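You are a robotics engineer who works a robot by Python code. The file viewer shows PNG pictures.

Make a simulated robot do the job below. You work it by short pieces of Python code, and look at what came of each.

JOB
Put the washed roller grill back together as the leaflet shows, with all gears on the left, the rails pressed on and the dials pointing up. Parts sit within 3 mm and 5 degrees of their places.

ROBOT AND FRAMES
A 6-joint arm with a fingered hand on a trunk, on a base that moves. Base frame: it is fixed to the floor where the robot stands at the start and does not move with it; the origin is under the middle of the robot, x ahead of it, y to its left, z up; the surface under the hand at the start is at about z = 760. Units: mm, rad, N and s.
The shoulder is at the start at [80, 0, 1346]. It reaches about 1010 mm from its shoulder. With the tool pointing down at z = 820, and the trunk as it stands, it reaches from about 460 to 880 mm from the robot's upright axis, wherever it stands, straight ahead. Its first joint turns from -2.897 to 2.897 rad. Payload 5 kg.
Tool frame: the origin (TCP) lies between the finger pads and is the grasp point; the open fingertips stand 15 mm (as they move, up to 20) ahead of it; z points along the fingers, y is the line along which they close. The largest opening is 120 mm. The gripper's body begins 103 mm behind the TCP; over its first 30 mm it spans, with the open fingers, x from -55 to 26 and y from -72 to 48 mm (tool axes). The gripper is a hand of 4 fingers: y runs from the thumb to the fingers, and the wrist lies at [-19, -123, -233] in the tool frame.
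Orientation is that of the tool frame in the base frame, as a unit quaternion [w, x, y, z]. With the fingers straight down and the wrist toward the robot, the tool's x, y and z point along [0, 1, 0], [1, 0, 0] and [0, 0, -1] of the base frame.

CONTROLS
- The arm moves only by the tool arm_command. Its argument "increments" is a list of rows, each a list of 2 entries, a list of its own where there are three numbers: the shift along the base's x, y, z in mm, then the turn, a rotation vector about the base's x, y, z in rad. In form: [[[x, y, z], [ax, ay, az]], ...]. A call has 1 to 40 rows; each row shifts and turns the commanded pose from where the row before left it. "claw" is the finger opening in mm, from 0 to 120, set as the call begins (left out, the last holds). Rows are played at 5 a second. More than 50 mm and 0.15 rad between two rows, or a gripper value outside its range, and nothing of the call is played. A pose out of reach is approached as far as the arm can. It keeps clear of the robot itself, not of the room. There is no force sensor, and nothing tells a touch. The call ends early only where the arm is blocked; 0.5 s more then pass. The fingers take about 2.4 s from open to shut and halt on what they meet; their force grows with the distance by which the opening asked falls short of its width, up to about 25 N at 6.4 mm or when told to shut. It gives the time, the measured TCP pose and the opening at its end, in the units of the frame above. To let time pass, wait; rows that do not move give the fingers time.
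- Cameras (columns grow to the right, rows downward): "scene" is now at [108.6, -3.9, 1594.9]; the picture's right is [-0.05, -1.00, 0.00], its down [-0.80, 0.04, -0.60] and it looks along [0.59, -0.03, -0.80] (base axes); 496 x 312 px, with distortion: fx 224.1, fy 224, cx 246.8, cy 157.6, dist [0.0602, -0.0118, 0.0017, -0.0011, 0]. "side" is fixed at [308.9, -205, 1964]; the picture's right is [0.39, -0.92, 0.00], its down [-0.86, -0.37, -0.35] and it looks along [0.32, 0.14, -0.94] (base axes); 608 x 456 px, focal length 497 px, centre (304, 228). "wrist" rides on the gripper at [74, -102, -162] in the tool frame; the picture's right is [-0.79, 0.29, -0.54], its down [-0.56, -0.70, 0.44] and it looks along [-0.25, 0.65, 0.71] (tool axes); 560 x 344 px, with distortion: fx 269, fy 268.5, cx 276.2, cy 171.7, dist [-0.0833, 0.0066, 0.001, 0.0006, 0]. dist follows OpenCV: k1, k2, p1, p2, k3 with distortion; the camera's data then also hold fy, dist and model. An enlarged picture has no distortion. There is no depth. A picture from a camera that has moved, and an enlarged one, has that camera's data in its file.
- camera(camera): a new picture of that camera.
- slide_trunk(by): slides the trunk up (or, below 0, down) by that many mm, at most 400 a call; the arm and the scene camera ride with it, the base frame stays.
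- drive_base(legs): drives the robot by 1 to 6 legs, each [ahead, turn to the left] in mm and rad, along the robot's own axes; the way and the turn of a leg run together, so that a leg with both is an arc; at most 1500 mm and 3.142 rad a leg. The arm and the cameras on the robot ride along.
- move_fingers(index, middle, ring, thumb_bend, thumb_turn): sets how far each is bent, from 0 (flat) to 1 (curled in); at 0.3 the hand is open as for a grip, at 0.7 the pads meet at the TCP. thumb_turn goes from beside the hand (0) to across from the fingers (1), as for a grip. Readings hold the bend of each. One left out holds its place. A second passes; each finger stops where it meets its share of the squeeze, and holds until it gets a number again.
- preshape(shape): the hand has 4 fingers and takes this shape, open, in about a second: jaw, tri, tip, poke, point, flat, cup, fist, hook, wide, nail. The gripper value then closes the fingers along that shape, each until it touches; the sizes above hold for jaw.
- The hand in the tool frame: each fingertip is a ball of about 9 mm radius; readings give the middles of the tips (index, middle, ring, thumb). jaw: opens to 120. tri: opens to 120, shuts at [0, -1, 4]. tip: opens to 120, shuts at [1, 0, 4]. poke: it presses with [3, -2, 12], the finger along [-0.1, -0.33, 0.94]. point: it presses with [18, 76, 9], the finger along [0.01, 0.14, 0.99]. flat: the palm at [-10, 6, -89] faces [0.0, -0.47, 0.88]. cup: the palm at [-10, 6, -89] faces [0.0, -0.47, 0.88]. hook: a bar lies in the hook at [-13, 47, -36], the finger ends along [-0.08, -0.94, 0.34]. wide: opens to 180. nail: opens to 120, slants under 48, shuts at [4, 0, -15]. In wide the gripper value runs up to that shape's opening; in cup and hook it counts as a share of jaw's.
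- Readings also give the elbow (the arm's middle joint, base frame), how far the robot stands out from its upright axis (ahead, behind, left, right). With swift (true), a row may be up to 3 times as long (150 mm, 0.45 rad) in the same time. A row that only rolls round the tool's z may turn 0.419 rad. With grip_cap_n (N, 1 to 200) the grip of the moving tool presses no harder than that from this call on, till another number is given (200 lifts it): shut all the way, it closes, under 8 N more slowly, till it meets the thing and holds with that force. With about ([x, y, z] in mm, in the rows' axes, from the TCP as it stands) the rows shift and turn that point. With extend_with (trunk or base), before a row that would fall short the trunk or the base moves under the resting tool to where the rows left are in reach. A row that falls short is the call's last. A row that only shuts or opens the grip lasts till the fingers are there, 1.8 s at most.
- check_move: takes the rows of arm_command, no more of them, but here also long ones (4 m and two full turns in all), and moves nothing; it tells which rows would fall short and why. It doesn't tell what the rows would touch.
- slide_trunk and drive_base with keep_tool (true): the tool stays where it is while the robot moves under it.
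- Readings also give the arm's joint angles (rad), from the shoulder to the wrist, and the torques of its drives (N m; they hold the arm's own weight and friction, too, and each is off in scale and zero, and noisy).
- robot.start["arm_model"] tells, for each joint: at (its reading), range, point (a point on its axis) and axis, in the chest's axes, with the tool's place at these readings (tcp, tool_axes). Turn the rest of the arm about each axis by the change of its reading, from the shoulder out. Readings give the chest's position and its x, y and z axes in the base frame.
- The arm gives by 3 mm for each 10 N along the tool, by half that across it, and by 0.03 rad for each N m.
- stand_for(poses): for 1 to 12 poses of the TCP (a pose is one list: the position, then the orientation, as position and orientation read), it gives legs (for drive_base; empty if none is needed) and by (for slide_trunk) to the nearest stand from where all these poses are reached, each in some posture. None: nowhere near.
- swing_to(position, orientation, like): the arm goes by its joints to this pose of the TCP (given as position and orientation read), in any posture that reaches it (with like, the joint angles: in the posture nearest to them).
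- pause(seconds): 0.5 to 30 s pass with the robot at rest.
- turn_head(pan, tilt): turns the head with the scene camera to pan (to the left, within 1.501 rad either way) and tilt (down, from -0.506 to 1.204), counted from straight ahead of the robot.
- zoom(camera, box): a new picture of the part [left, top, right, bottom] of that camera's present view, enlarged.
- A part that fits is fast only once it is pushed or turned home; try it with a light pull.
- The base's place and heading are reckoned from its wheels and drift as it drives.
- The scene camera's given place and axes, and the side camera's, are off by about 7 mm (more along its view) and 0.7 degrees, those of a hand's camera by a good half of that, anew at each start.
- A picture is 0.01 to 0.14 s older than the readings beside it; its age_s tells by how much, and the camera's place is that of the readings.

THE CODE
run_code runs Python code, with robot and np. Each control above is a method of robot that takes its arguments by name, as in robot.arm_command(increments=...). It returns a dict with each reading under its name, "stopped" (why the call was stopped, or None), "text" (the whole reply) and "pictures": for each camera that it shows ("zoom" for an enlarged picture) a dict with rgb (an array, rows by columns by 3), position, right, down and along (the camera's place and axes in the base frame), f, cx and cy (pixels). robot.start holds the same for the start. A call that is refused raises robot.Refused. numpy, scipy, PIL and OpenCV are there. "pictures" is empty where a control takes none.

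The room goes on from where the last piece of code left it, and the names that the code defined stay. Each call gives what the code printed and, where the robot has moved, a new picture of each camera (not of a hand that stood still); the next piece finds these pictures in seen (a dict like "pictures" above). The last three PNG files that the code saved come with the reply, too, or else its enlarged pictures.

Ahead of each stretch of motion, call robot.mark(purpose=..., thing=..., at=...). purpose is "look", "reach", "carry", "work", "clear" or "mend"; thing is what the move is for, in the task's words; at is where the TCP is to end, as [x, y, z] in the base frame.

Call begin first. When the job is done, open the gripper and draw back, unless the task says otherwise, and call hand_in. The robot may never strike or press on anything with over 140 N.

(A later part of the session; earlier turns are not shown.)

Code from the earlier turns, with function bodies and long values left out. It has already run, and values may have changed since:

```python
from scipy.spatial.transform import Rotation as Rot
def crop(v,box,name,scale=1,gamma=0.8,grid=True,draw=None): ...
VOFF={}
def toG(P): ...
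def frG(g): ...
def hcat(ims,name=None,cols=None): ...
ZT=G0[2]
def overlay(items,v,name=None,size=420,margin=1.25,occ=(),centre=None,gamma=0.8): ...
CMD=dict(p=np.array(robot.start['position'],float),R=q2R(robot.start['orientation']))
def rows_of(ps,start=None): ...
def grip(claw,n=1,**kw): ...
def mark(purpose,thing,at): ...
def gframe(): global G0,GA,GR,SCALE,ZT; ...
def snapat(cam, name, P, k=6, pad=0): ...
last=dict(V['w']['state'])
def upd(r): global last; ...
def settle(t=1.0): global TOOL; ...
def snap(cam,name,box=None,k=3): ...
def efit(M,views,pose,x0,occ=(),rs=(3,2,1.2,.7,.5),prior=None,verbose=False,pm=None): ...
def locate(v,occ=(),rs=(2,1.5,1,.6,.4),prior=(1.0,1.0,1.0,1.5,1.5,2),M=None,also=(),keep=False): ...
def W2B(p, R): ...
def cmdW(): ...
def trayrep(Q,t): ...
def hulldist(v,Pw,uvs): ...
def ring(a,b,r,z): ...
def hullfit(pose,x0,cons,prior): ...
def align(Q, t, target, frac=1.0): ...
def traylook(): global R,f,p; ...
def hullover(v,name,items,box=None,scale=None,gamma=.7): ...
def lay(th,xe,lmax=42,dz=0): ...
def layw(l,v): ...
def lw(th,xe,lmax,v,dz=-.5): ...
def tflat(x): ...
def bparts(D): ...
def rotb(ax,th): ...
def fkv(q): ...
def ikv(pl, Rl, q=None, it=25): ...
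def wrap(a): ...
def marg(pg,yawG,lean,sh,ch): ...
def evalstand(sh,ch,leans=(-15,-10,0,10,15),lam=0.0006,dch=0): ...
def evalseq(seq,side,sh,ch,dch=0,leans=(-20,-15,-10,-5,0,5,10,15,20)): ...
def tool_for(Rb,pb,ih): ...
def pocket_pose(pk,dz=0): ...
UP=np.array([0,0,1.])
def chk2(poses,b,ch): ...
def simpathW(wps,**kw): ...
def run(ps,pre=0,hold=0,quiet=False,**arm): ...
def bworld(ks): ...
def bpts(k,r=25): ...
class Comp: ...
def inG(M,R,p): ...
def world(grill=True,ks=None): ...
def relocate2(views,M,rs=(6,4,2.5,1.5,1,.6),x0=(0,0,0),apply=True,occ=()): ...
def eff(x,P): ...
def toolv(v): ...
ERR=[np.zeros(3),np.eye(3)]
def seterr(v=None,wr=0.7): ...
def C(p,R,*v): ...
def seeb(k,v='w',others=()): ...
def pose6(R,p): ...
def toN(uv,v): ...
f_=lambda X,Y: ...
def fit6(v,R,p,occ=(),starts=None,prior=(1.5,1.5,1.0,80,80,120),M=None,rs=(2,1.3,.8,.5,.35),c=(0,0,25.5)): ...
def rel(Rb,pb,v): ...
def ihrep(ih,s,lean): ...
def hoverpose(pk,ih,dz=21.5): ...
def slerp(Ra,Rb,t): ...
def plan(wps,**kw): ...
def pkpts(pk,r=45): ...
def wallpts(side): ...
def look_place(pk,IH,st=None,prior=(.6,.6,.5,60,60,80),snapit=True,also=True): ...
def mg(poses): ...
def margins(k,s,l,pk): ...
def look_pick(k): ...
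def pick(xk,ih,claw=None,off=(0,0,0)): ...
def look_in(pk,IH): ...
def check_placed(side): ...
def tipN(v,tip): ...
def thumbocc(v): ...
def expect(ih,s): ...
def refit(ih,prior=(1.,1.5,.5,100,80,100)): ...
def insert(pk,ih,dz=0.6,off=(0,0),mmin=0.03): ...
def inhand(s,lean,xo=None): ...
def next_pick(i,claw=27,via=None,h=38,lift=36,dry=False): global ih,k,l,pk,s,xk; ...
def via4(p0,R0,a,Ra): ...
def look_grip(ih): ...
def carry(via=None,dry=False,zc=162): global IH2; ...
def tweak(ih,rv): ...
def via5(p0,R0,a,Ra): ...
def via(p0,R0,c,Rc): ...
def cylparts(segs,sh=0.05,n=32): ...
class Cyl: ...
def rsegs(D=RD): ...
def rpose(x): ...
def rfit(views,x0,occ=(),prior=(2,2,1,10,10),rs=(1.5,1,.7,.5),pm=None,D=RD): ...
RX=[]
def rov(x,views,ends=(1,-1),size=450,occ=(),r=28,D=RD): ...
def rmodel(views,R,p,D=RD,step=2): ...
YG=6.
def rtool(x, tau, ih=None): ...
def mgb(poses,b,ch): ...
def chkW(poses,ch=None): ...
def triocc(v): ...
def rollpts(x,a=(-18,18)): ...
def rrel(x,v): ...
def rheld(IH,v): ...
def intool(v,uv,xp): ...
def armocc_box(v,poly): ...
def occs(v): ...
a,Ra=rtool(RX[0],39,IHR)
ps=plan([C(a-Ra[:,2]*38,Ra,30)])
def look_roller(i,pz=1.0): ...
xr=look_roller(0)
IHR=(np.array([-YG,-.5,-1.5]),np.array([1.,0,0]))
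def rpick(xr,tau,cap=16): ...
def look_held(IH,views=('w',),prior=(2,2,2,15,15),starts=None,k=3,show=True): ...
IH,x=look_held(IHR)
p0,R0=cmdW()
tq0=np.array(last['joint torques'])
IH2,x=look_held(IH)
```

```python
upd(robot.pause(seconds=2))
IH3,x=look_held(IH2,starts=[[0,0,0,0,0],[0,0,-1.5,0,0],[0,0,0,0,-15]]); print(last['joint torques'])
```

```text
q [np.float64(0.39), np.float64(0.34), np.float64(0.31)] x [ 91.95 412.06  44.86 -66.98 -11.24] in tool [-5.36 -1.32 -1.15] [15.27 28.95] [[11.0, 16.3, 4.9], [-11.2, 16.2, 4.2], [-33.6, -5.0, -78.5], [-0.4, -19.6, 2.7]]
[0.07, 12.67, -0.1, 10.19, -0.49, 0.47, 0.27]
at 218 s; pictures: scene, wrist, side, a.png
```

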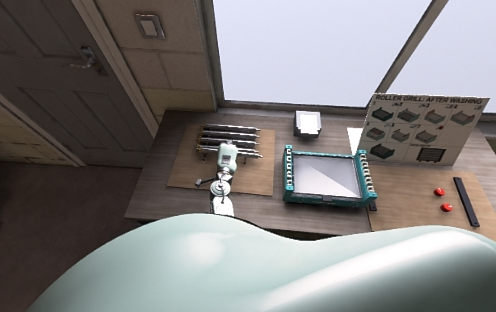

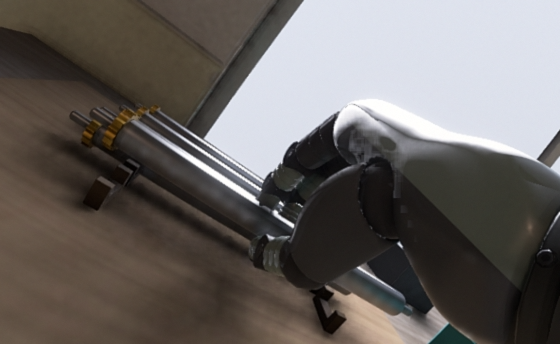

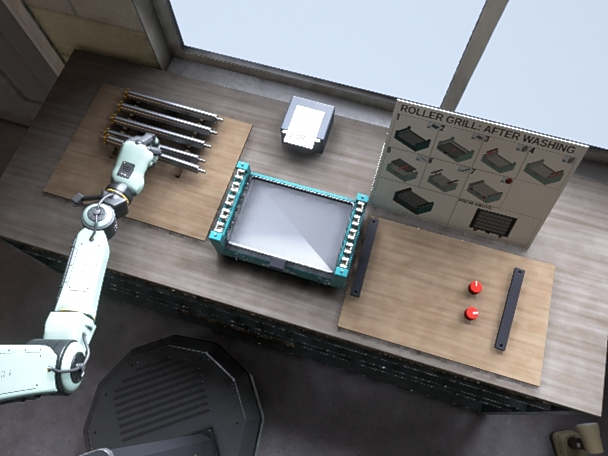

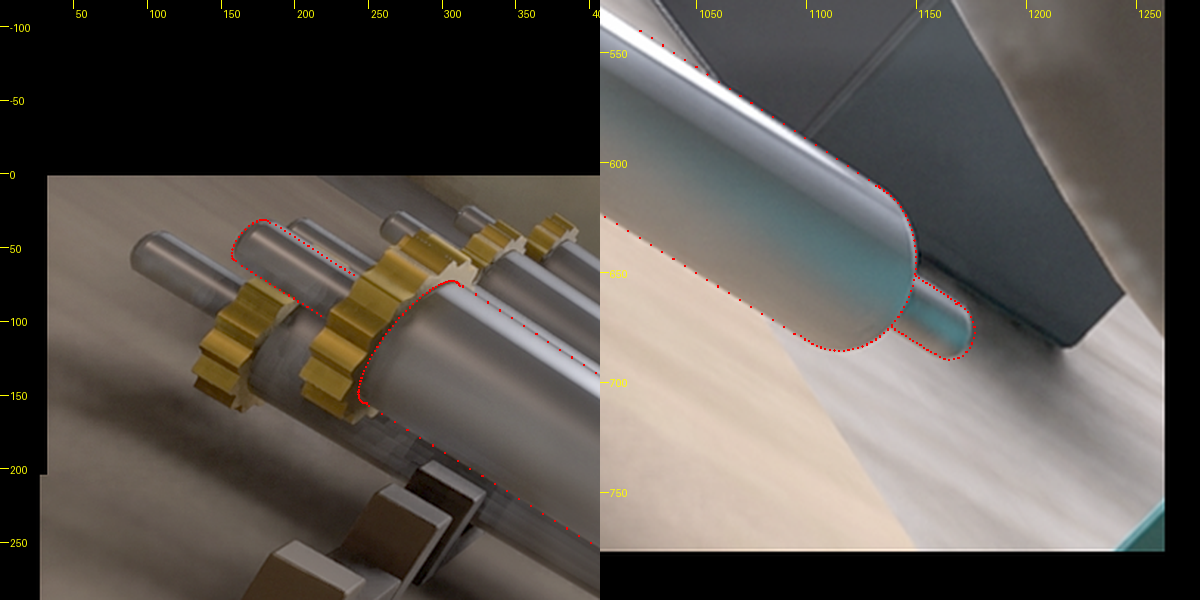

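```python
IH=IH3; TAU=39
def rcarry(X,IH,tau0,tau1,xs,lift=None,zc=156,zh=125):
    ERR[0]=GR@np.array([.5,-3.,.3]); p0,R0=cmdW()
    wps=([(p0+lift*UP,R0,11)] if lift else [])+[C(*rtool([xs[0]*.85+X*.15,350,zc,-12,0],tau0*.6+tau1*.4,IH),30),C(*rtool([X,25,zc,0,0],tau1,IH),40),C(*rtool([X,-.3,zh,0,0],tau1,IH),14)]
    ps=plan(wps,blend=55); print(np.array([toG(p) for p,R in ps]).round(0).astype(int).tolist())
    mark('carry','roller',rtool([X,0,103.5,0,0],tau1,IH)[0]); return ps
ps=rcarry(72,IH,39,39,x)
```

```text
16 rows, least margin 0.75 at 5
[[93, 409, 57], [93, 395, 83], [92, 381, 108], [92, 362, 133], [90, 332, 151], [88, 295, 156], [86, 256, 156], [84, 217, 156], [82, 178, 156], [80, 139, 156], [78, 100, 156], [75, 61, 156], [74, 29, 151], [74, 17, 140], [74, 8, 129], [74, 5, 125]]
at 218 s; pictures: none, as the robot has not moved
```

```python
run(ps)
SEATED=[]
def bodyocc(v): return triocc(v)
def look_seat(X,IH,starts=None):
    Rt,pt=settle(.8); d=(Rt@IH[1])@GR; x0=np.r_[toG(pt+Rt@IH[0]),-d[0]*1e3,d[2]*1e3]
    snap('wrist','w',None,3); VOFF['w']=np.zeros(6)
    x,M=rfit(['w'],x0,[triocc],prior=(2,2,2,15,15),rs=(3,2,1.3,.8,.5))
    others=[(rmodel(['w'],*rpose(y)),*rpose(y)) for y in SEATED]
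    locate('w',occ=[(M,*rpose(x)),triocc]+others,rs=(3,2,1.3,.8,.5,.35),prior=(1.2,1.2,1.0,2,2,2.5),M=world(ks=[]))
    Rt,pt=toolv('w'); d=(Rt@IH[1])@GR; x0=np.r_[toG(pt+Rt@IH[0]),-d[0]*1e3,d[2]*1e3]; best=[]; Mw=(world(ks=[]),GR,G0)
    for d in starts or([0,0,0,0,0],[0,0,1.5,0,0],[0,0,-1.5,0,0],[0,0,0,15,0],[0,0,0,-15,0],[0,0,0,0,15],[0,0,0,0,-15]):
        x,M=rfit(['w'],x0+d,[triocc,Mw],prior=(2,2,2,15,15),rs=(3,2,1.3,.8,.5),pm=x0); best.append((round(efit.q,2),x,efit.sd))
    best.sort(key=lambda b:-b[0]); x=best[0][1]; I=rrel(x,'w'); print('q',[b[0] for b in best],'x',x,'2nd',best[1][1],'sd',best[0][2],'\nin tool',I[0],I[1][1:]*1e3,last['fingertips']); seterr('w')
    snapat('side','d',rollpts(x,(-25,25)),6,3); VOFF['d']=VOFF['dB'].copy()
    R,p=rpose(x); ims=[]
    for v in 'wd':
        M=rmodel([v],R,p)
        for e in(1,-1): ims.append(overlay([(M,R,p),Mw],v,size=600,margin=1,centre=np.array([[a,e*143+b,c] for a in(-20,20) for b in(-22,22) for c in(-25,12)])@R.T+p,gamma=.7,occ=[triocc(v)]))
    hcat(ims,'a.png',2); return I,x
IH,x=look_seat(72,IH)
```

```text
t 221.8 stop None pos [773.9   8.4 890.4] G [ 75.5    0.95 126.05] err [ 2.16 -3.35  1.34] [-1.69 -4.99 -7.55] w 16.8 chest [114.1, 191.8, 1419.4]
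med 0.027 n 571 q 0.24 sd [0.23 0.45 0.33 0.9  1.66 1.43]
w voff [-1.99 -0.01 -1.73 -0.64  1.34  0.53]
q [np.float64(0.41), np.float64(0.41), np.float64(0.41), np.float64(0.39), np.float64(0.38), np.float64(0.38), np.float64(0.34)] x [ 72.88  -0.05 123.27  15.2   11.01] 2nd [ 72.91  -0.03 123.26  14.82  10.89] sd [0.31 0.25 0.13 3.85 1.53] 
in tool [-5.23 -0.9  -0.23] [10.83  9.36] [[11.0, 16.3, 4.9], [-11.2, 16.2, 4.2], [-33.6, -5.0, -78.5], [0.2, -18.1, 3.3]]
err G [ 0.47 -2.9  -0.99] [-2.93 -3.94 -5.43]
at 222 s; pictures: scene, wrist, side, a.png
```

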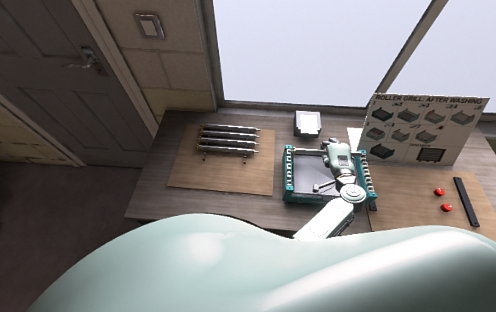

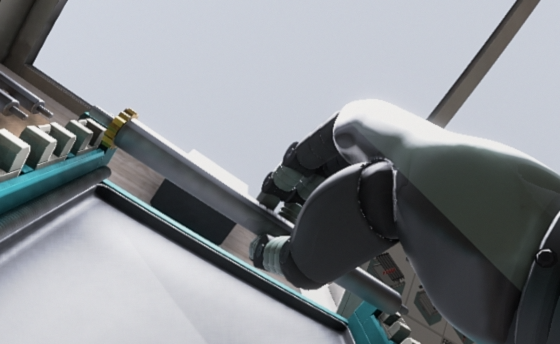

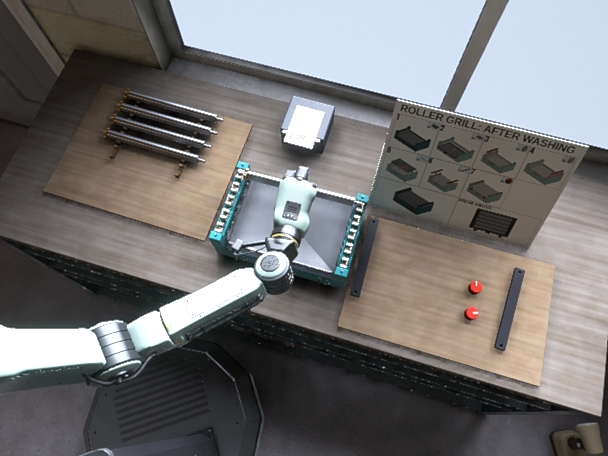

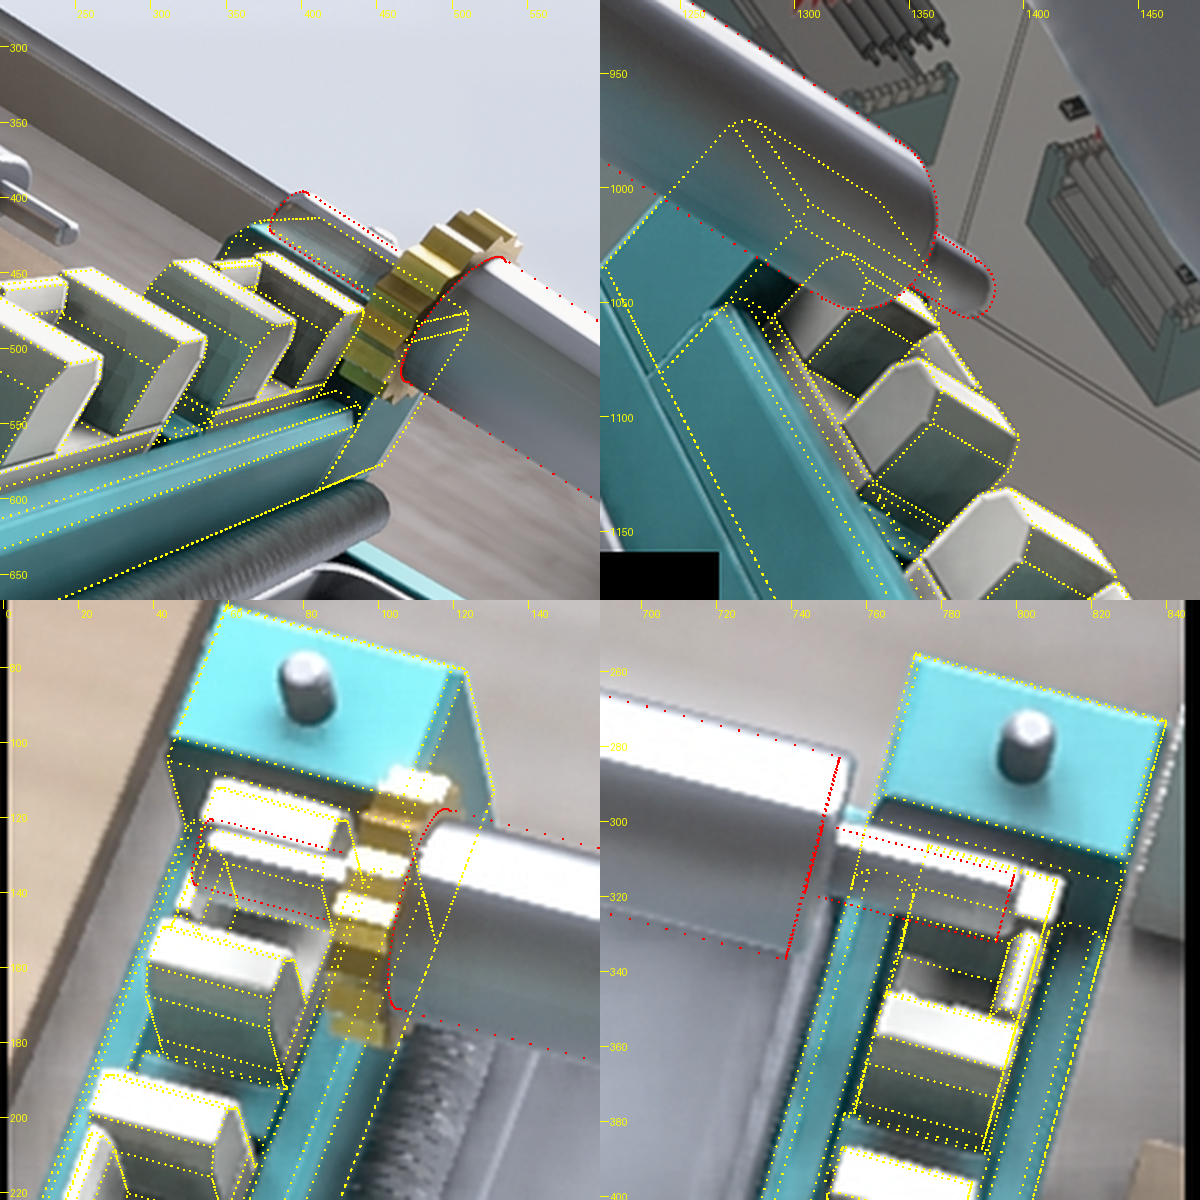

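```python
def midocc(x):
    R,p=rpose(x)
    def occ(Pw,c): return np.abs((Pw-p)@R[:,1])<85
    return occ
def side_fit(x):
    locate('d',M=world(ks=[]),occ=[(rmodel(['d'],*rpose(y)),*rpose(y)) for y in SEATED+[x]],rs=(1,.7,.5),prior=(.3,.3,.3,.4,.4,.5),keep=True)
    best=[]; Mw=(world(ks=[]),GR,G0)
    for d in([0,0,0,0,0],[0,-1.2,0,0,0],[0,1.2,0,0,0],[1,0,0,0,0],[-1,0,0,0,0]):
        y,M=rfit(['d'],x+d,[midocc(x),Mw],prior=(2,2,.15,10,1),rs=(1.5,1,.7,.5),pm=x); best.append((round(efit.q,2),y))
    best.sort(key=lambda b:-b[0]); print(best[:3]); y=best[0][1]
    hcat(rov(y,['d'],size=600,r=24),'b.png'); return y
xs_=side_fit(x)
```

```text
med 0.047 n 764 q 0.17 sd [0.26 0.26 0.26 0.24 0.22 0.37]
d voff [-0.04 -0.1   0.14 -0.07 -0.04  0.34]
[(np.float64(0.24), array([ 72.99,  -1.11, 123.26,  18.53,  10.94])), (np.float64(0.23), array([ 72.98,  -1.15, 123.27,  18.49,  10.96])), (np.float64(0.23), array([ 71.29,  -1.02, 123.27,  13.86,  11.01]))]
at 222 s; pictures: b.png
```

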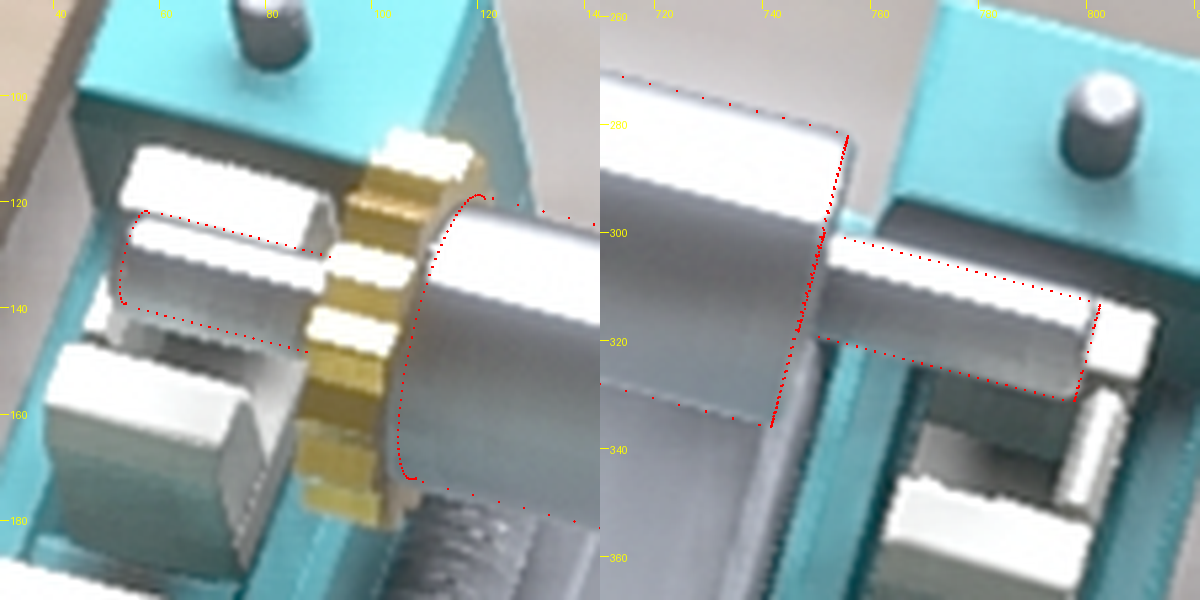

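```python
def rinsert(X,xm,tau,z1=104.4,y=-.2):
    I=rrel(xm,'w')
    def at(z): return W2B(*C(*rtool([X,y,z,0,0],tau,I)))
    ps=[at(z) for z in(122.5,121,118.5,115.5,112,108.5,106,z1)]; print(Rot.from_matrix(ps[0][1]@CMD['R'].T).as_rotvec()*1e3,ps[0][0]-CMD['p'])
    run(ps); return I
xm=x.copy(); xm[1]=-.9; xm[3]=16.5
IH=rinsert(72,xm,39)
IH,x=look_seat(72,IH,starts=[[0,0,0,0,0],[0,1,0,0,0],[0,0,1.5,0,0]]); xs_=side_fit(x)
```

```text
[-12.03  -0.04 -18.07] [-0.84  0.61 -0.84]
t 223.7 stop None pos [774.5  11.6 871.3] G [ 76.43   4.07 106.95] err [ 3.6  -0.76  1.18] [-0.11  2.05 -7.94] w 16.7 chest [114.1, 191.8, 1419.4]
med 0.037 n 570 q 0.22 sd [0.26 0.42 0.3  0.77 1.54 1.48]
w voff [-2.13 -1.3  -0.3  -2.3   0.07 -0.8 ]
q [np.float64(0.47), np.float64(0.43), np.float64(0.42)] x [ 72.17   1.14 105.55  -3.92  -0.73] 2nd [ 72.14   1.14 105.55  -3.95  -0.67] sd [0.45 0.31 0.18 5.54 2.1 ] 
in tool [-5.58 -1.3  -0.87] [10.84  9.53] [[11.0, 16.3, 4.9], [-12.2, 15.9, 3.9], [-33.6, -5.0, -78.5], [0.2, -18.1, 3.3]]
err G [ 1.35 -2.06 -0.08] [-2.64  1.84 -6.3 ]
med 0.048 n 728 q 0.15 sd [0.26 0.26 0.26 0.24 0.22 0.37]
d voff [-0.03 -0.09  0.14 -0.04 -0.06  0.34]
[(np.float64(0.27), array([ 72.09,   0.28, 105.55,  -2.62,  -0.75])), (np.float64(0.27), array([ 72.11,   0.72, 105.55,  -2.69,  -0.72])), (np.float64(0.26), array([ 72.08,   1.27, 105.56,  -2.57,  -0.72]))]
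at 224 s; pictures: scene, wrist, side, a.png, b.png
```

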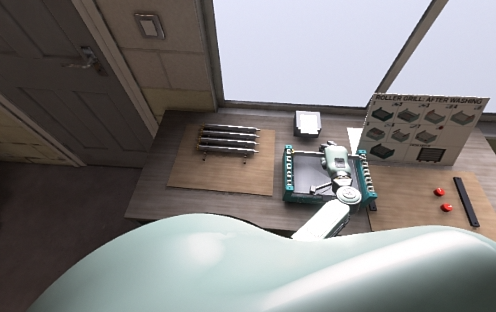

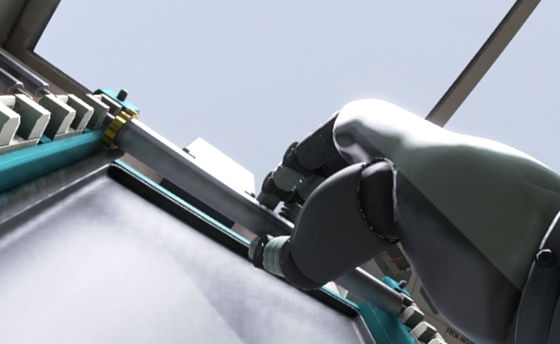

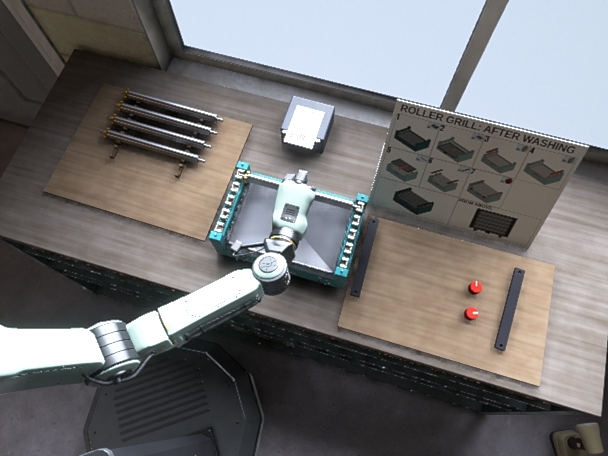

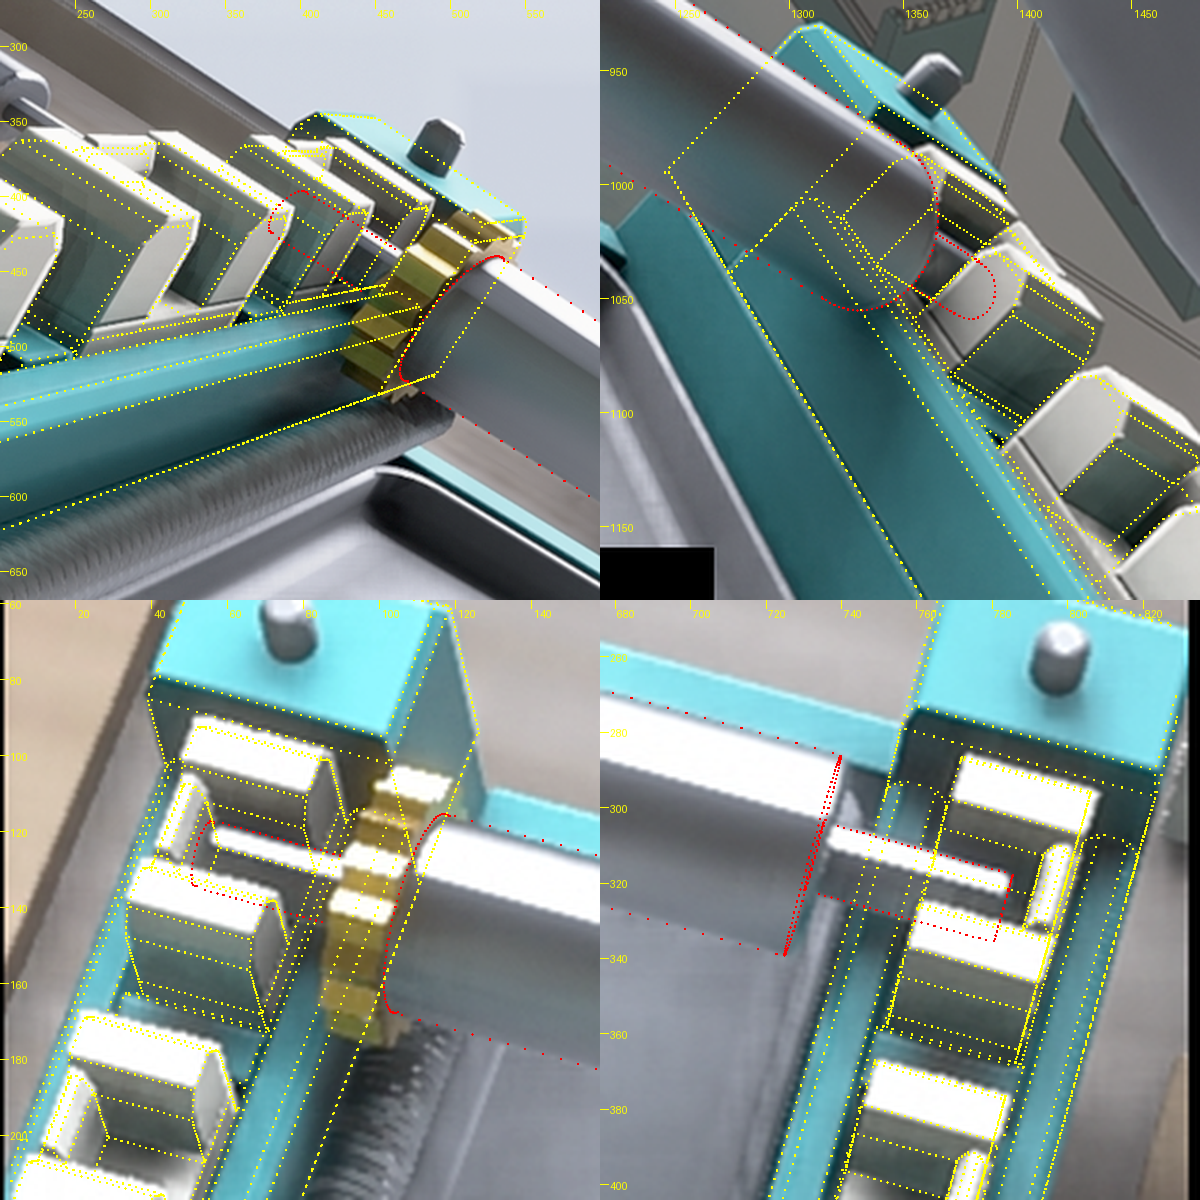

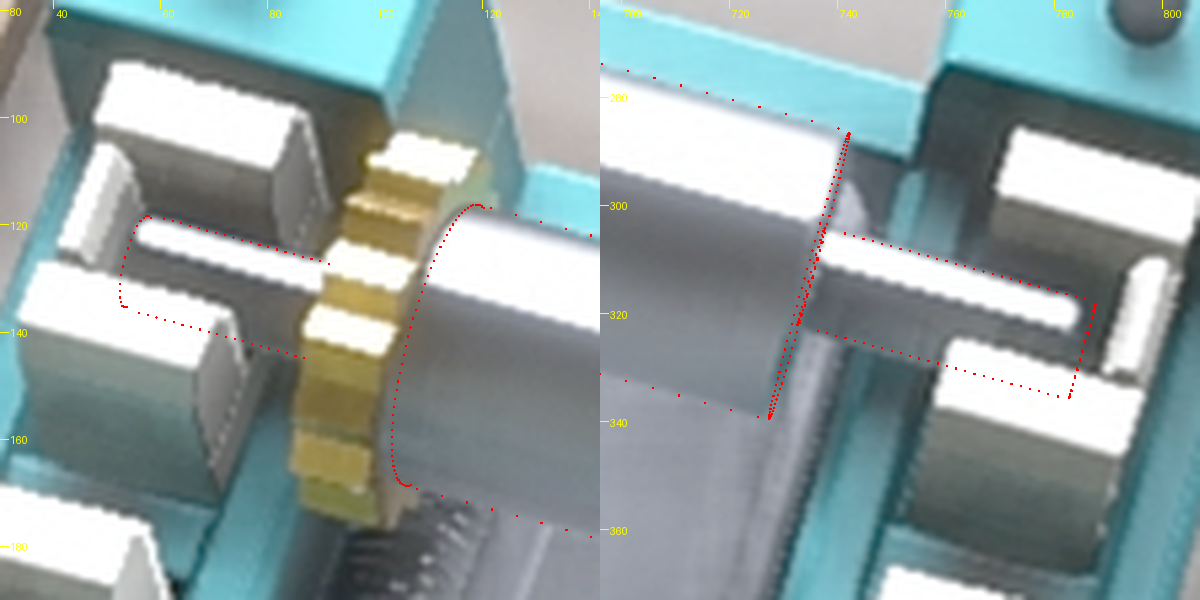

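```python
IHR=(np.array([-YG,0.,-1.9]),np.array([1.,0,0]))
def rnext(i,X,tau=13,claw=29):
    global xr
    SEATED.append(np.array([X,.3,103.4,0,0]))
    ERR[0]=GR@np.array([1.,-2.3,.8]); a,Ra=rtool(RX[i],tau,IHR); p0,R0=cmdW(); h=a-Ra[:,2]*38
    b=p0-R0[:,2]*34; g0,g1=toG(b),toG(h); t=(205-g0[1])/(g1[1]-g0[1]); m=b+(h-b)*t; m[2]=ZT+154; m0=b+(h-b)*t*.45; m0[2]=ZT+152
    ps=plan([(b,R0,16),(m0,slerp(R0,Ra,t*.5)),(m,slerp(R0,Ra,t*1.1)),C(h,Ra,40)]); print(np.array([toG(p) for p,R in ps]).round(0).astype(int).tolist())
    mark('reach','roller',a); run(ps,pre=3,claw=claw); settle(.8); print(last['fingertips']); xr=look_roller(i)
GW=np.array([frG([a,b,z]) for a in(-105,105) for b in(-165,165) for z in(95,125)])
def check_rollers():
    snapat('side','d',GW,6,3); snapat('scene','s',GW,6,3); VOFF['d']=VOFF['dB'].copy(); VOFF['s']=np.zeros(6)
    Mw=world(ks=[]); oc=[(rmodel(['s'],*rpose(y)),*rpose(y)) for y in SEATED]; locate('s',M=Mw,occ=oc)
    for y in SEATED[-1:]:
        x,M=rfit(['d','s'],y,[(Mw,GR,G0)],prior=(2,2,2,10,10),rs=(1.5,1,.7,.5)); print('seated',x,round(efit.q,2))
    hcat(rov(x,['d','s'],size=450,r=28,occ=[(Mw,GR,G0)]),'b.png')
rnext(1,72); check_rollers()
```

```text
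14 rows, least margin 0.73 at 6
[[68, 5, 112], [58, 6, 125], [57, 37, 139], [63, 79, 148], [70, 122, 152], [76, 165, 153], [83, 206, 149], [88, 243, 137], [93, 279, 122], [99, 315, 108], [104, 350, 93], [109, 386, 79], [115, 422, 64], [117, 436, 58]]
t 228.4 stop None pos [771.3 442.8 823.6] G [118.71 433.21  59.25] err [ 2.24 -2.45  0.86] [-8.47  0.74 -9.27] w 28.8 chest [113.7, 191.9, 1419.4]
[[11.5, 23.9, 4.9], [-11.1, 22.7, 5.1], [-33.3, -8.3, -65.6], [-0.4, -24.1, 4.8]]
shift [(np.float64(0.3), array([-2.34, -0.01,  0.13,  0.71, -1.48])), (np.float64(0.26), array([-1.81,  0.45,  0.97, -6.11,  1.93])), (np.float64(0.24), array([-1.9 ,  0.51,  0.94, -5.5 ,  1.47]))]
err G [ 1.13 -3.12  1.26] [ -9.85   0.78 -10.37]
med 0.07 n 2084 q 0.22 sd [0.73 0.74 0.67 0.8  0.86 0.71]
s voff [ 0.06 -0.25 -0.49  0.11  0.5  -0.38]
seated [ 71.23   0.38 104.86   0.75   3.36] 0.25
at 228 s; pictures: scene, wrist, side, a.png, b.png
```

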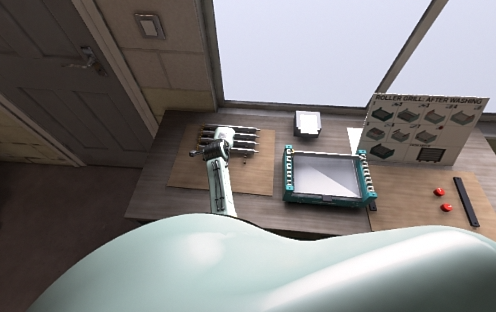

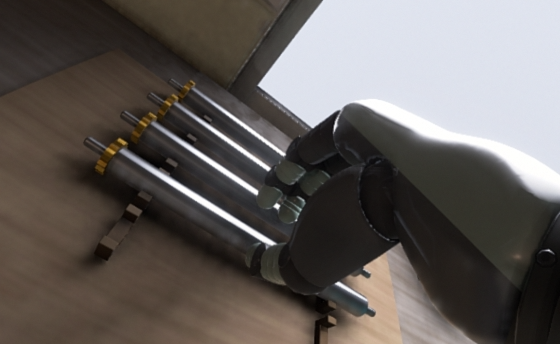

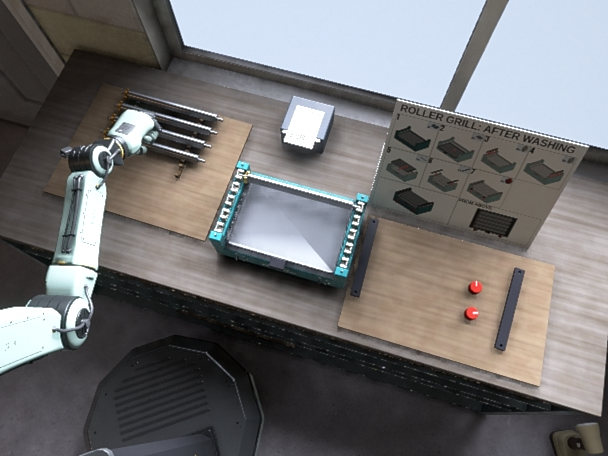

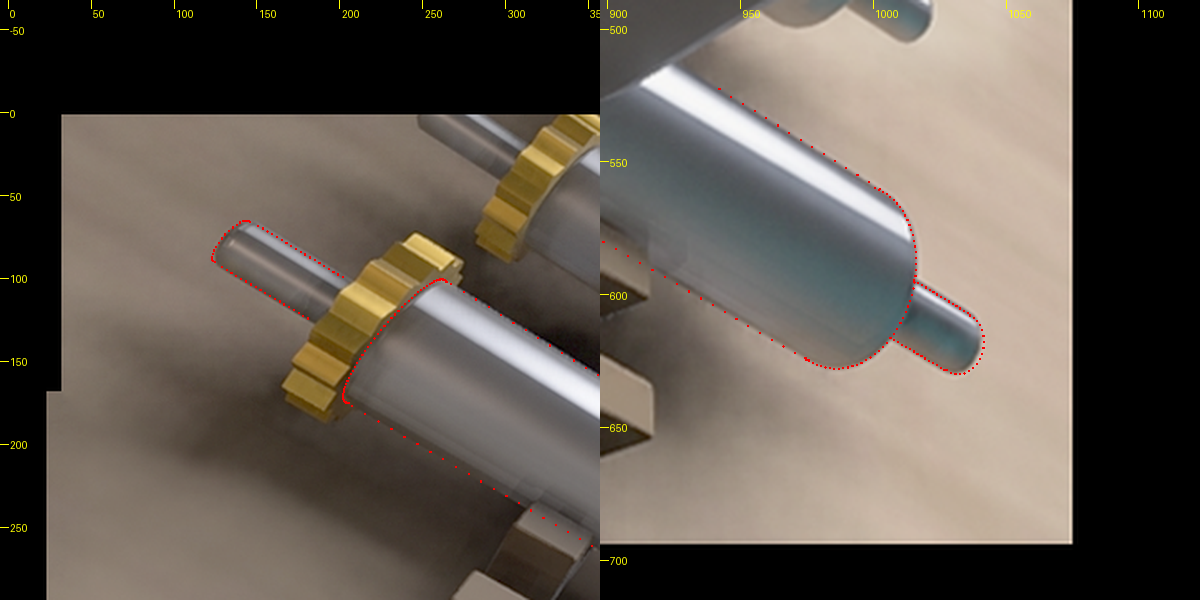

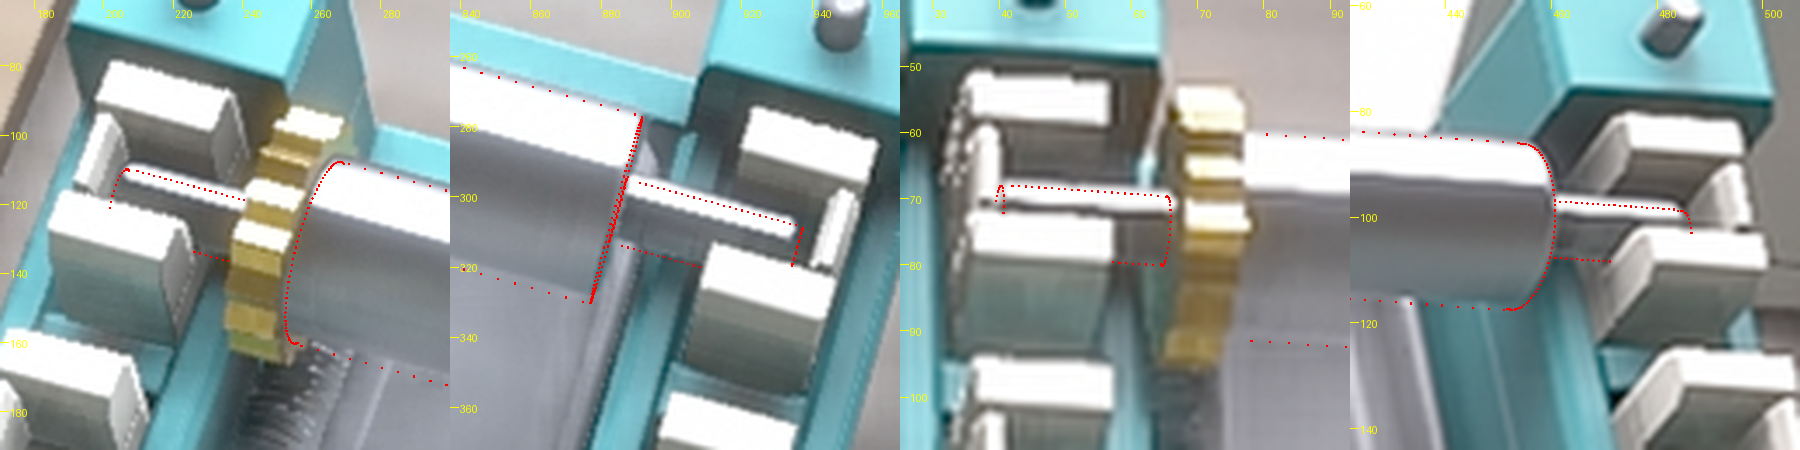

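```python
def look_roller(i):
    P=np.concatenate([rollpts(RX[j]) for j in range(i,5)]); snapat('wrist','w',P,3,5); VOFF['w']=np.zeros(6)
    Mc=Comp([inG(rmodel(['w'],*rpose(RX[j]),step=3),*rpose(RX[j])) for j in range(i,5)])
    locate('w',occ=[triocc],M=Mc,rs=(3,2,1.3,.8,.5),prior=(1.5,1.5,1.2,2.5,2.5,3))
    x,M=rfit(['w'],RX[i],[triocc],prior=(1,1,.3,3,2),rs=(1,.7,.5)); print('own shift',x-RX[i],round(efit.q,2)); seterr('w')
    print('roller in tool',rrel(x,'w')[0])
    overlay([(Mc,GR,G0)],'w','a.png',size=1300,margin=1,gamma=.6,occ=[triocc('w')]); return x
print(rrel(xr,'w')[0])
xr=look_roller(1)
```

```text
[-4.92 -2.5  35.91]
med 0.041 n 212 q 0.22 sd [0.3  0.51 0.4  1.26 1.62 1.18]
w voff [ 2.13  0.19 -0.56 -0.6  -0.1   0.6 ]
own shift [-0.27 -0.15 -0.15  2.28 -0.61] 0.37
err G [ 3.32 -3.15  0.75] [-10.46   0.73  -9.77]
roller in tool [-5.02 -2.57 35.67]
at 228 s; pictures: a.png
```

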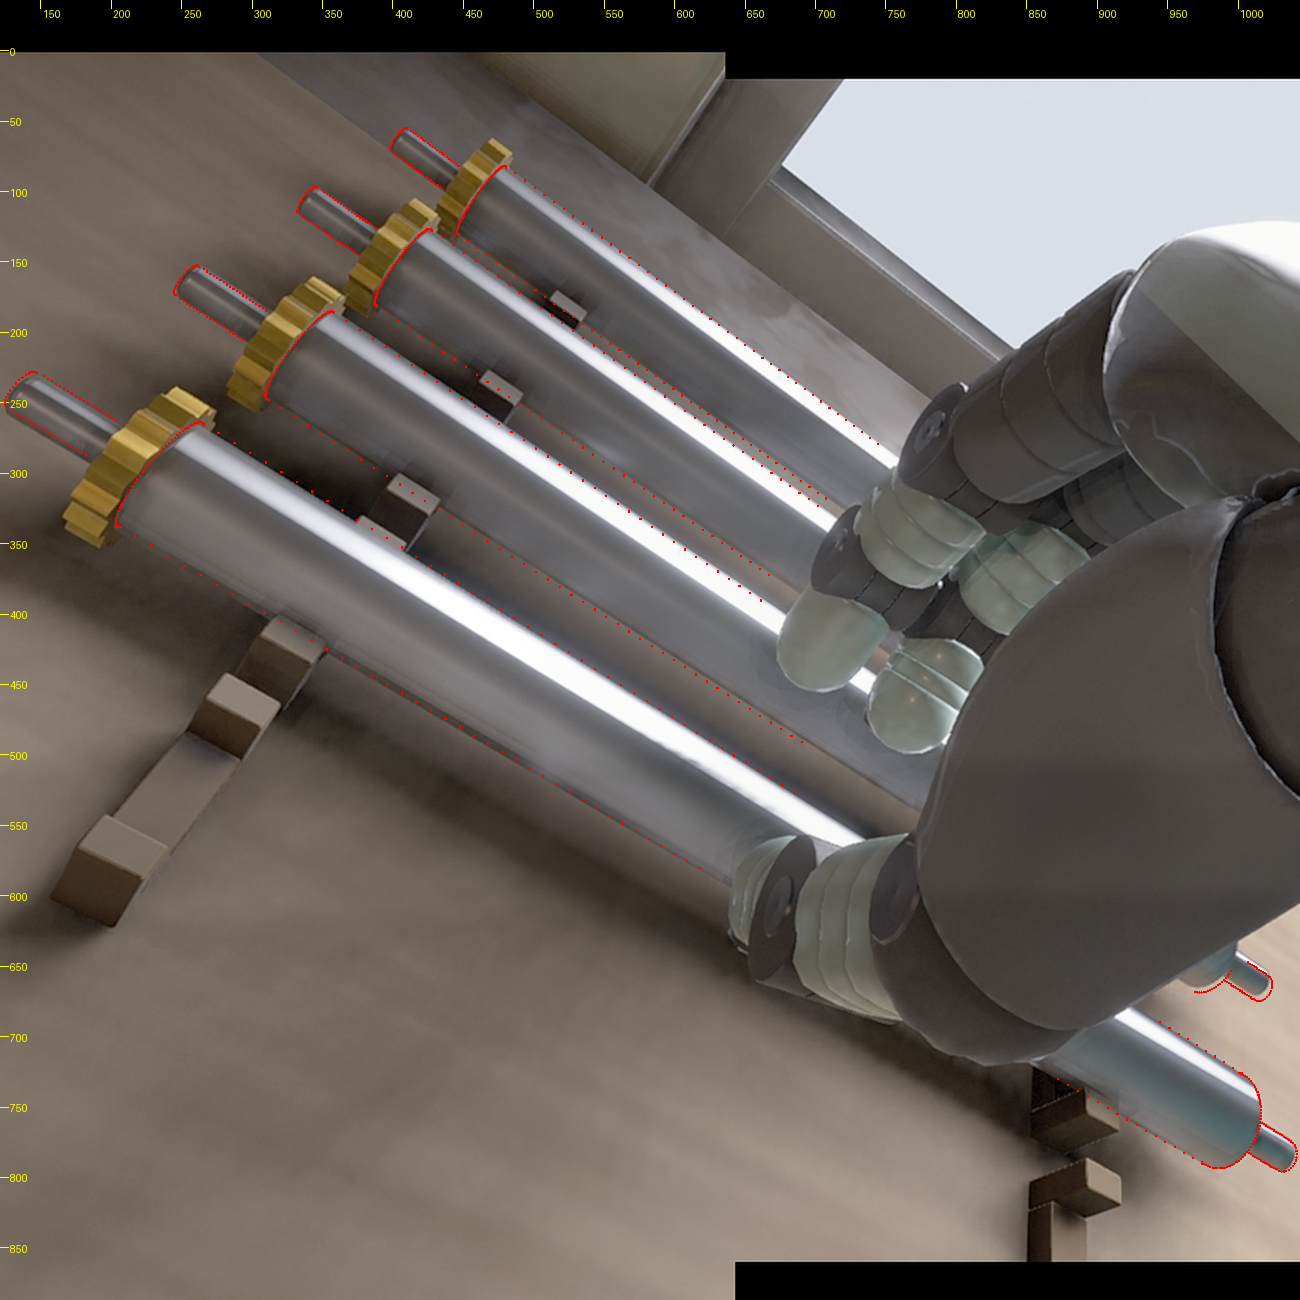

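```python
def rpick(xr,tau,cap=15,claw=25.5):
    a,Ra=rtool(xr,tau,IHR); p0,R0=cmdW(); h=-(p0+ERR[0]-a)@Ra[:,2]
    ps=[W2B(*C(a-z*Ra[:,2],Ra)) for z in(h-7,h*.55,h*.3,h*.12,h*.03,0)]
    run(ps,quiet=True,claw=claw); print(last['fingertips']); grip(0,1,grip_cap_n=cap)
IHR=(np.array([-YG-1,0.,-2.1]),np.array([1.,0,0]))
rpick(xr,13)
IH,x=look_held(IHR); print(last['joint torques'])
```

```text
[[10.9, 20.3, 5.4], [-10.9, 20.6, 4.9], [-33.3, -8.3, -65.6], [0.2, -23.0, 3.4]]
t 231.1 stop None pos [777.1 446.1 788.1] G [124.82 435.88  23.75] err [ 2.22 -1.3   2.69] [-1.06 -7.19 -5.51] w 15.7 chest [113.0, 192.1, 1421.1]
[[10.9, 16.2, 5.6], [-10.4, 17.3, 4.0], [-32.5, -7.5, -71.5], [0.8, -18.0, 2.6]] [0.64, 0.65, 0.99, 0.65, 1.0]
q [np.float64(0.4), np.float64(0.39), np.float64(0.38), np.float64(0.35), np.float64(0.35), np.float64(0.34), np.float64(0.27)] x [122.43 431.44  23.28 -18.4   -1.24] in tool [-7.75 -0.22  1.1 ] [1.19 5.23] [[10.9, 16.2, 5.6], [-10.4, 17.3, 4.0], [-32.5, -7.5, -71.5], [0.8, -18.0, 2.6]]
[-0.3, 14.31, 0.28, 6.33, 0.24, 0.79, 0.14]
at 231 s; pictures: scene, wrist, side, a.png
```

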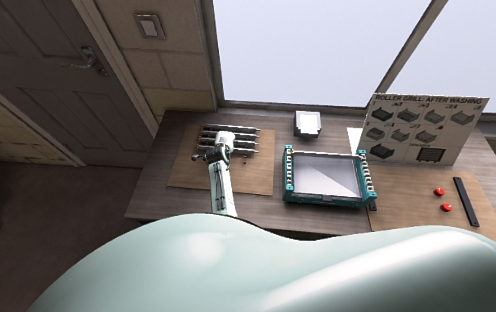

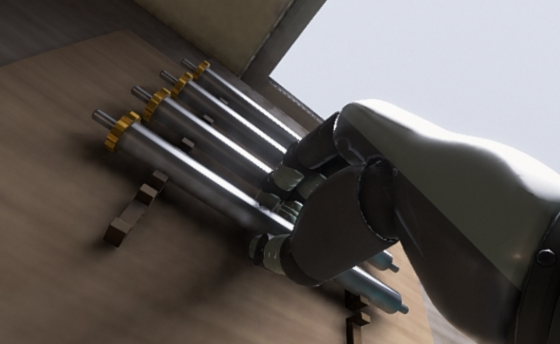

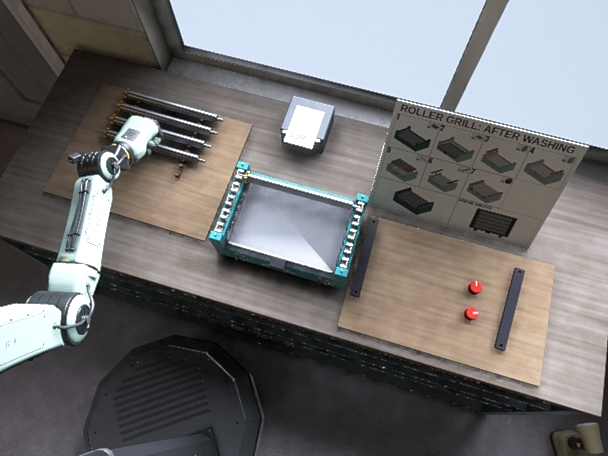

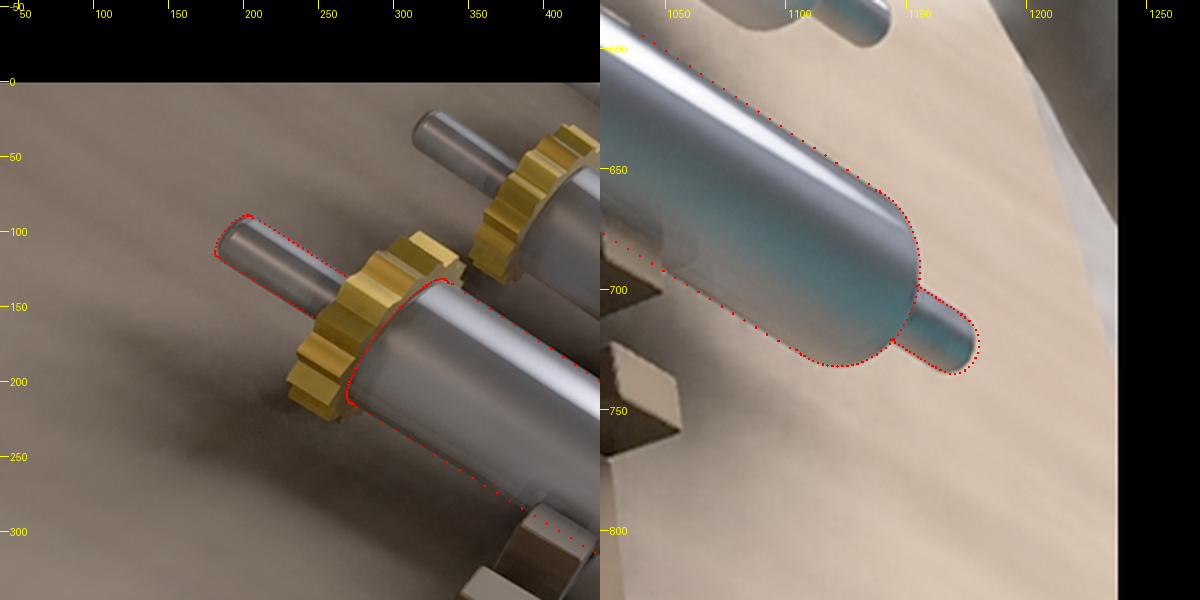

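```python
xg=x.copy(); xr=look_roller(1); Rt,pt=toolv('w'); print('tool G',toG(pt))
F=np.array(last['fingertips'])@Rt.T+pt; print(np.array([toG(f) for f in F]))
snapat('wrist','wb',np.r_[F[[0,1,3]]+[0,0,25],F[[0,1,3]]-[0,0,15]],6,20); VOFF['wb']=VOFF['w']
snapat('side','d',F[[0,1,3]],6,15); VOFF['d']=VOFF['dB'].copy()
snapat('scene','s',F[[0,1,3]],6,10)
hcat([crop('wb',None,None,1.2,gamma=.5),crop('d',None,None,1.6,gamma=.6)],'b.png')
```

```text
med 0.04 n 237 q 0.25 sd [0.24 0.47 0.37 1.13 1.5  1.23]
w voff [ 1.84  0.15  0.53 -0.54  0.6  -1.26]
own shift [-0.03 -0.08 -0.09  0.83 -0.34] 0.39
err G [ 3.14 -2.22  3.85] [-4.06 -5.52 -7.25]
roller in tool [-7.85 -0.26  0.92]
tool G [124.18 438.9   24.91]
[[141.42 449.51  23.23]
 [141.75 428.19  24.97]
 [ 99.82 406.61  92.64]
 [107.28 440.01  18.22]]
at 231 s; pictures: a.png, b.png
```

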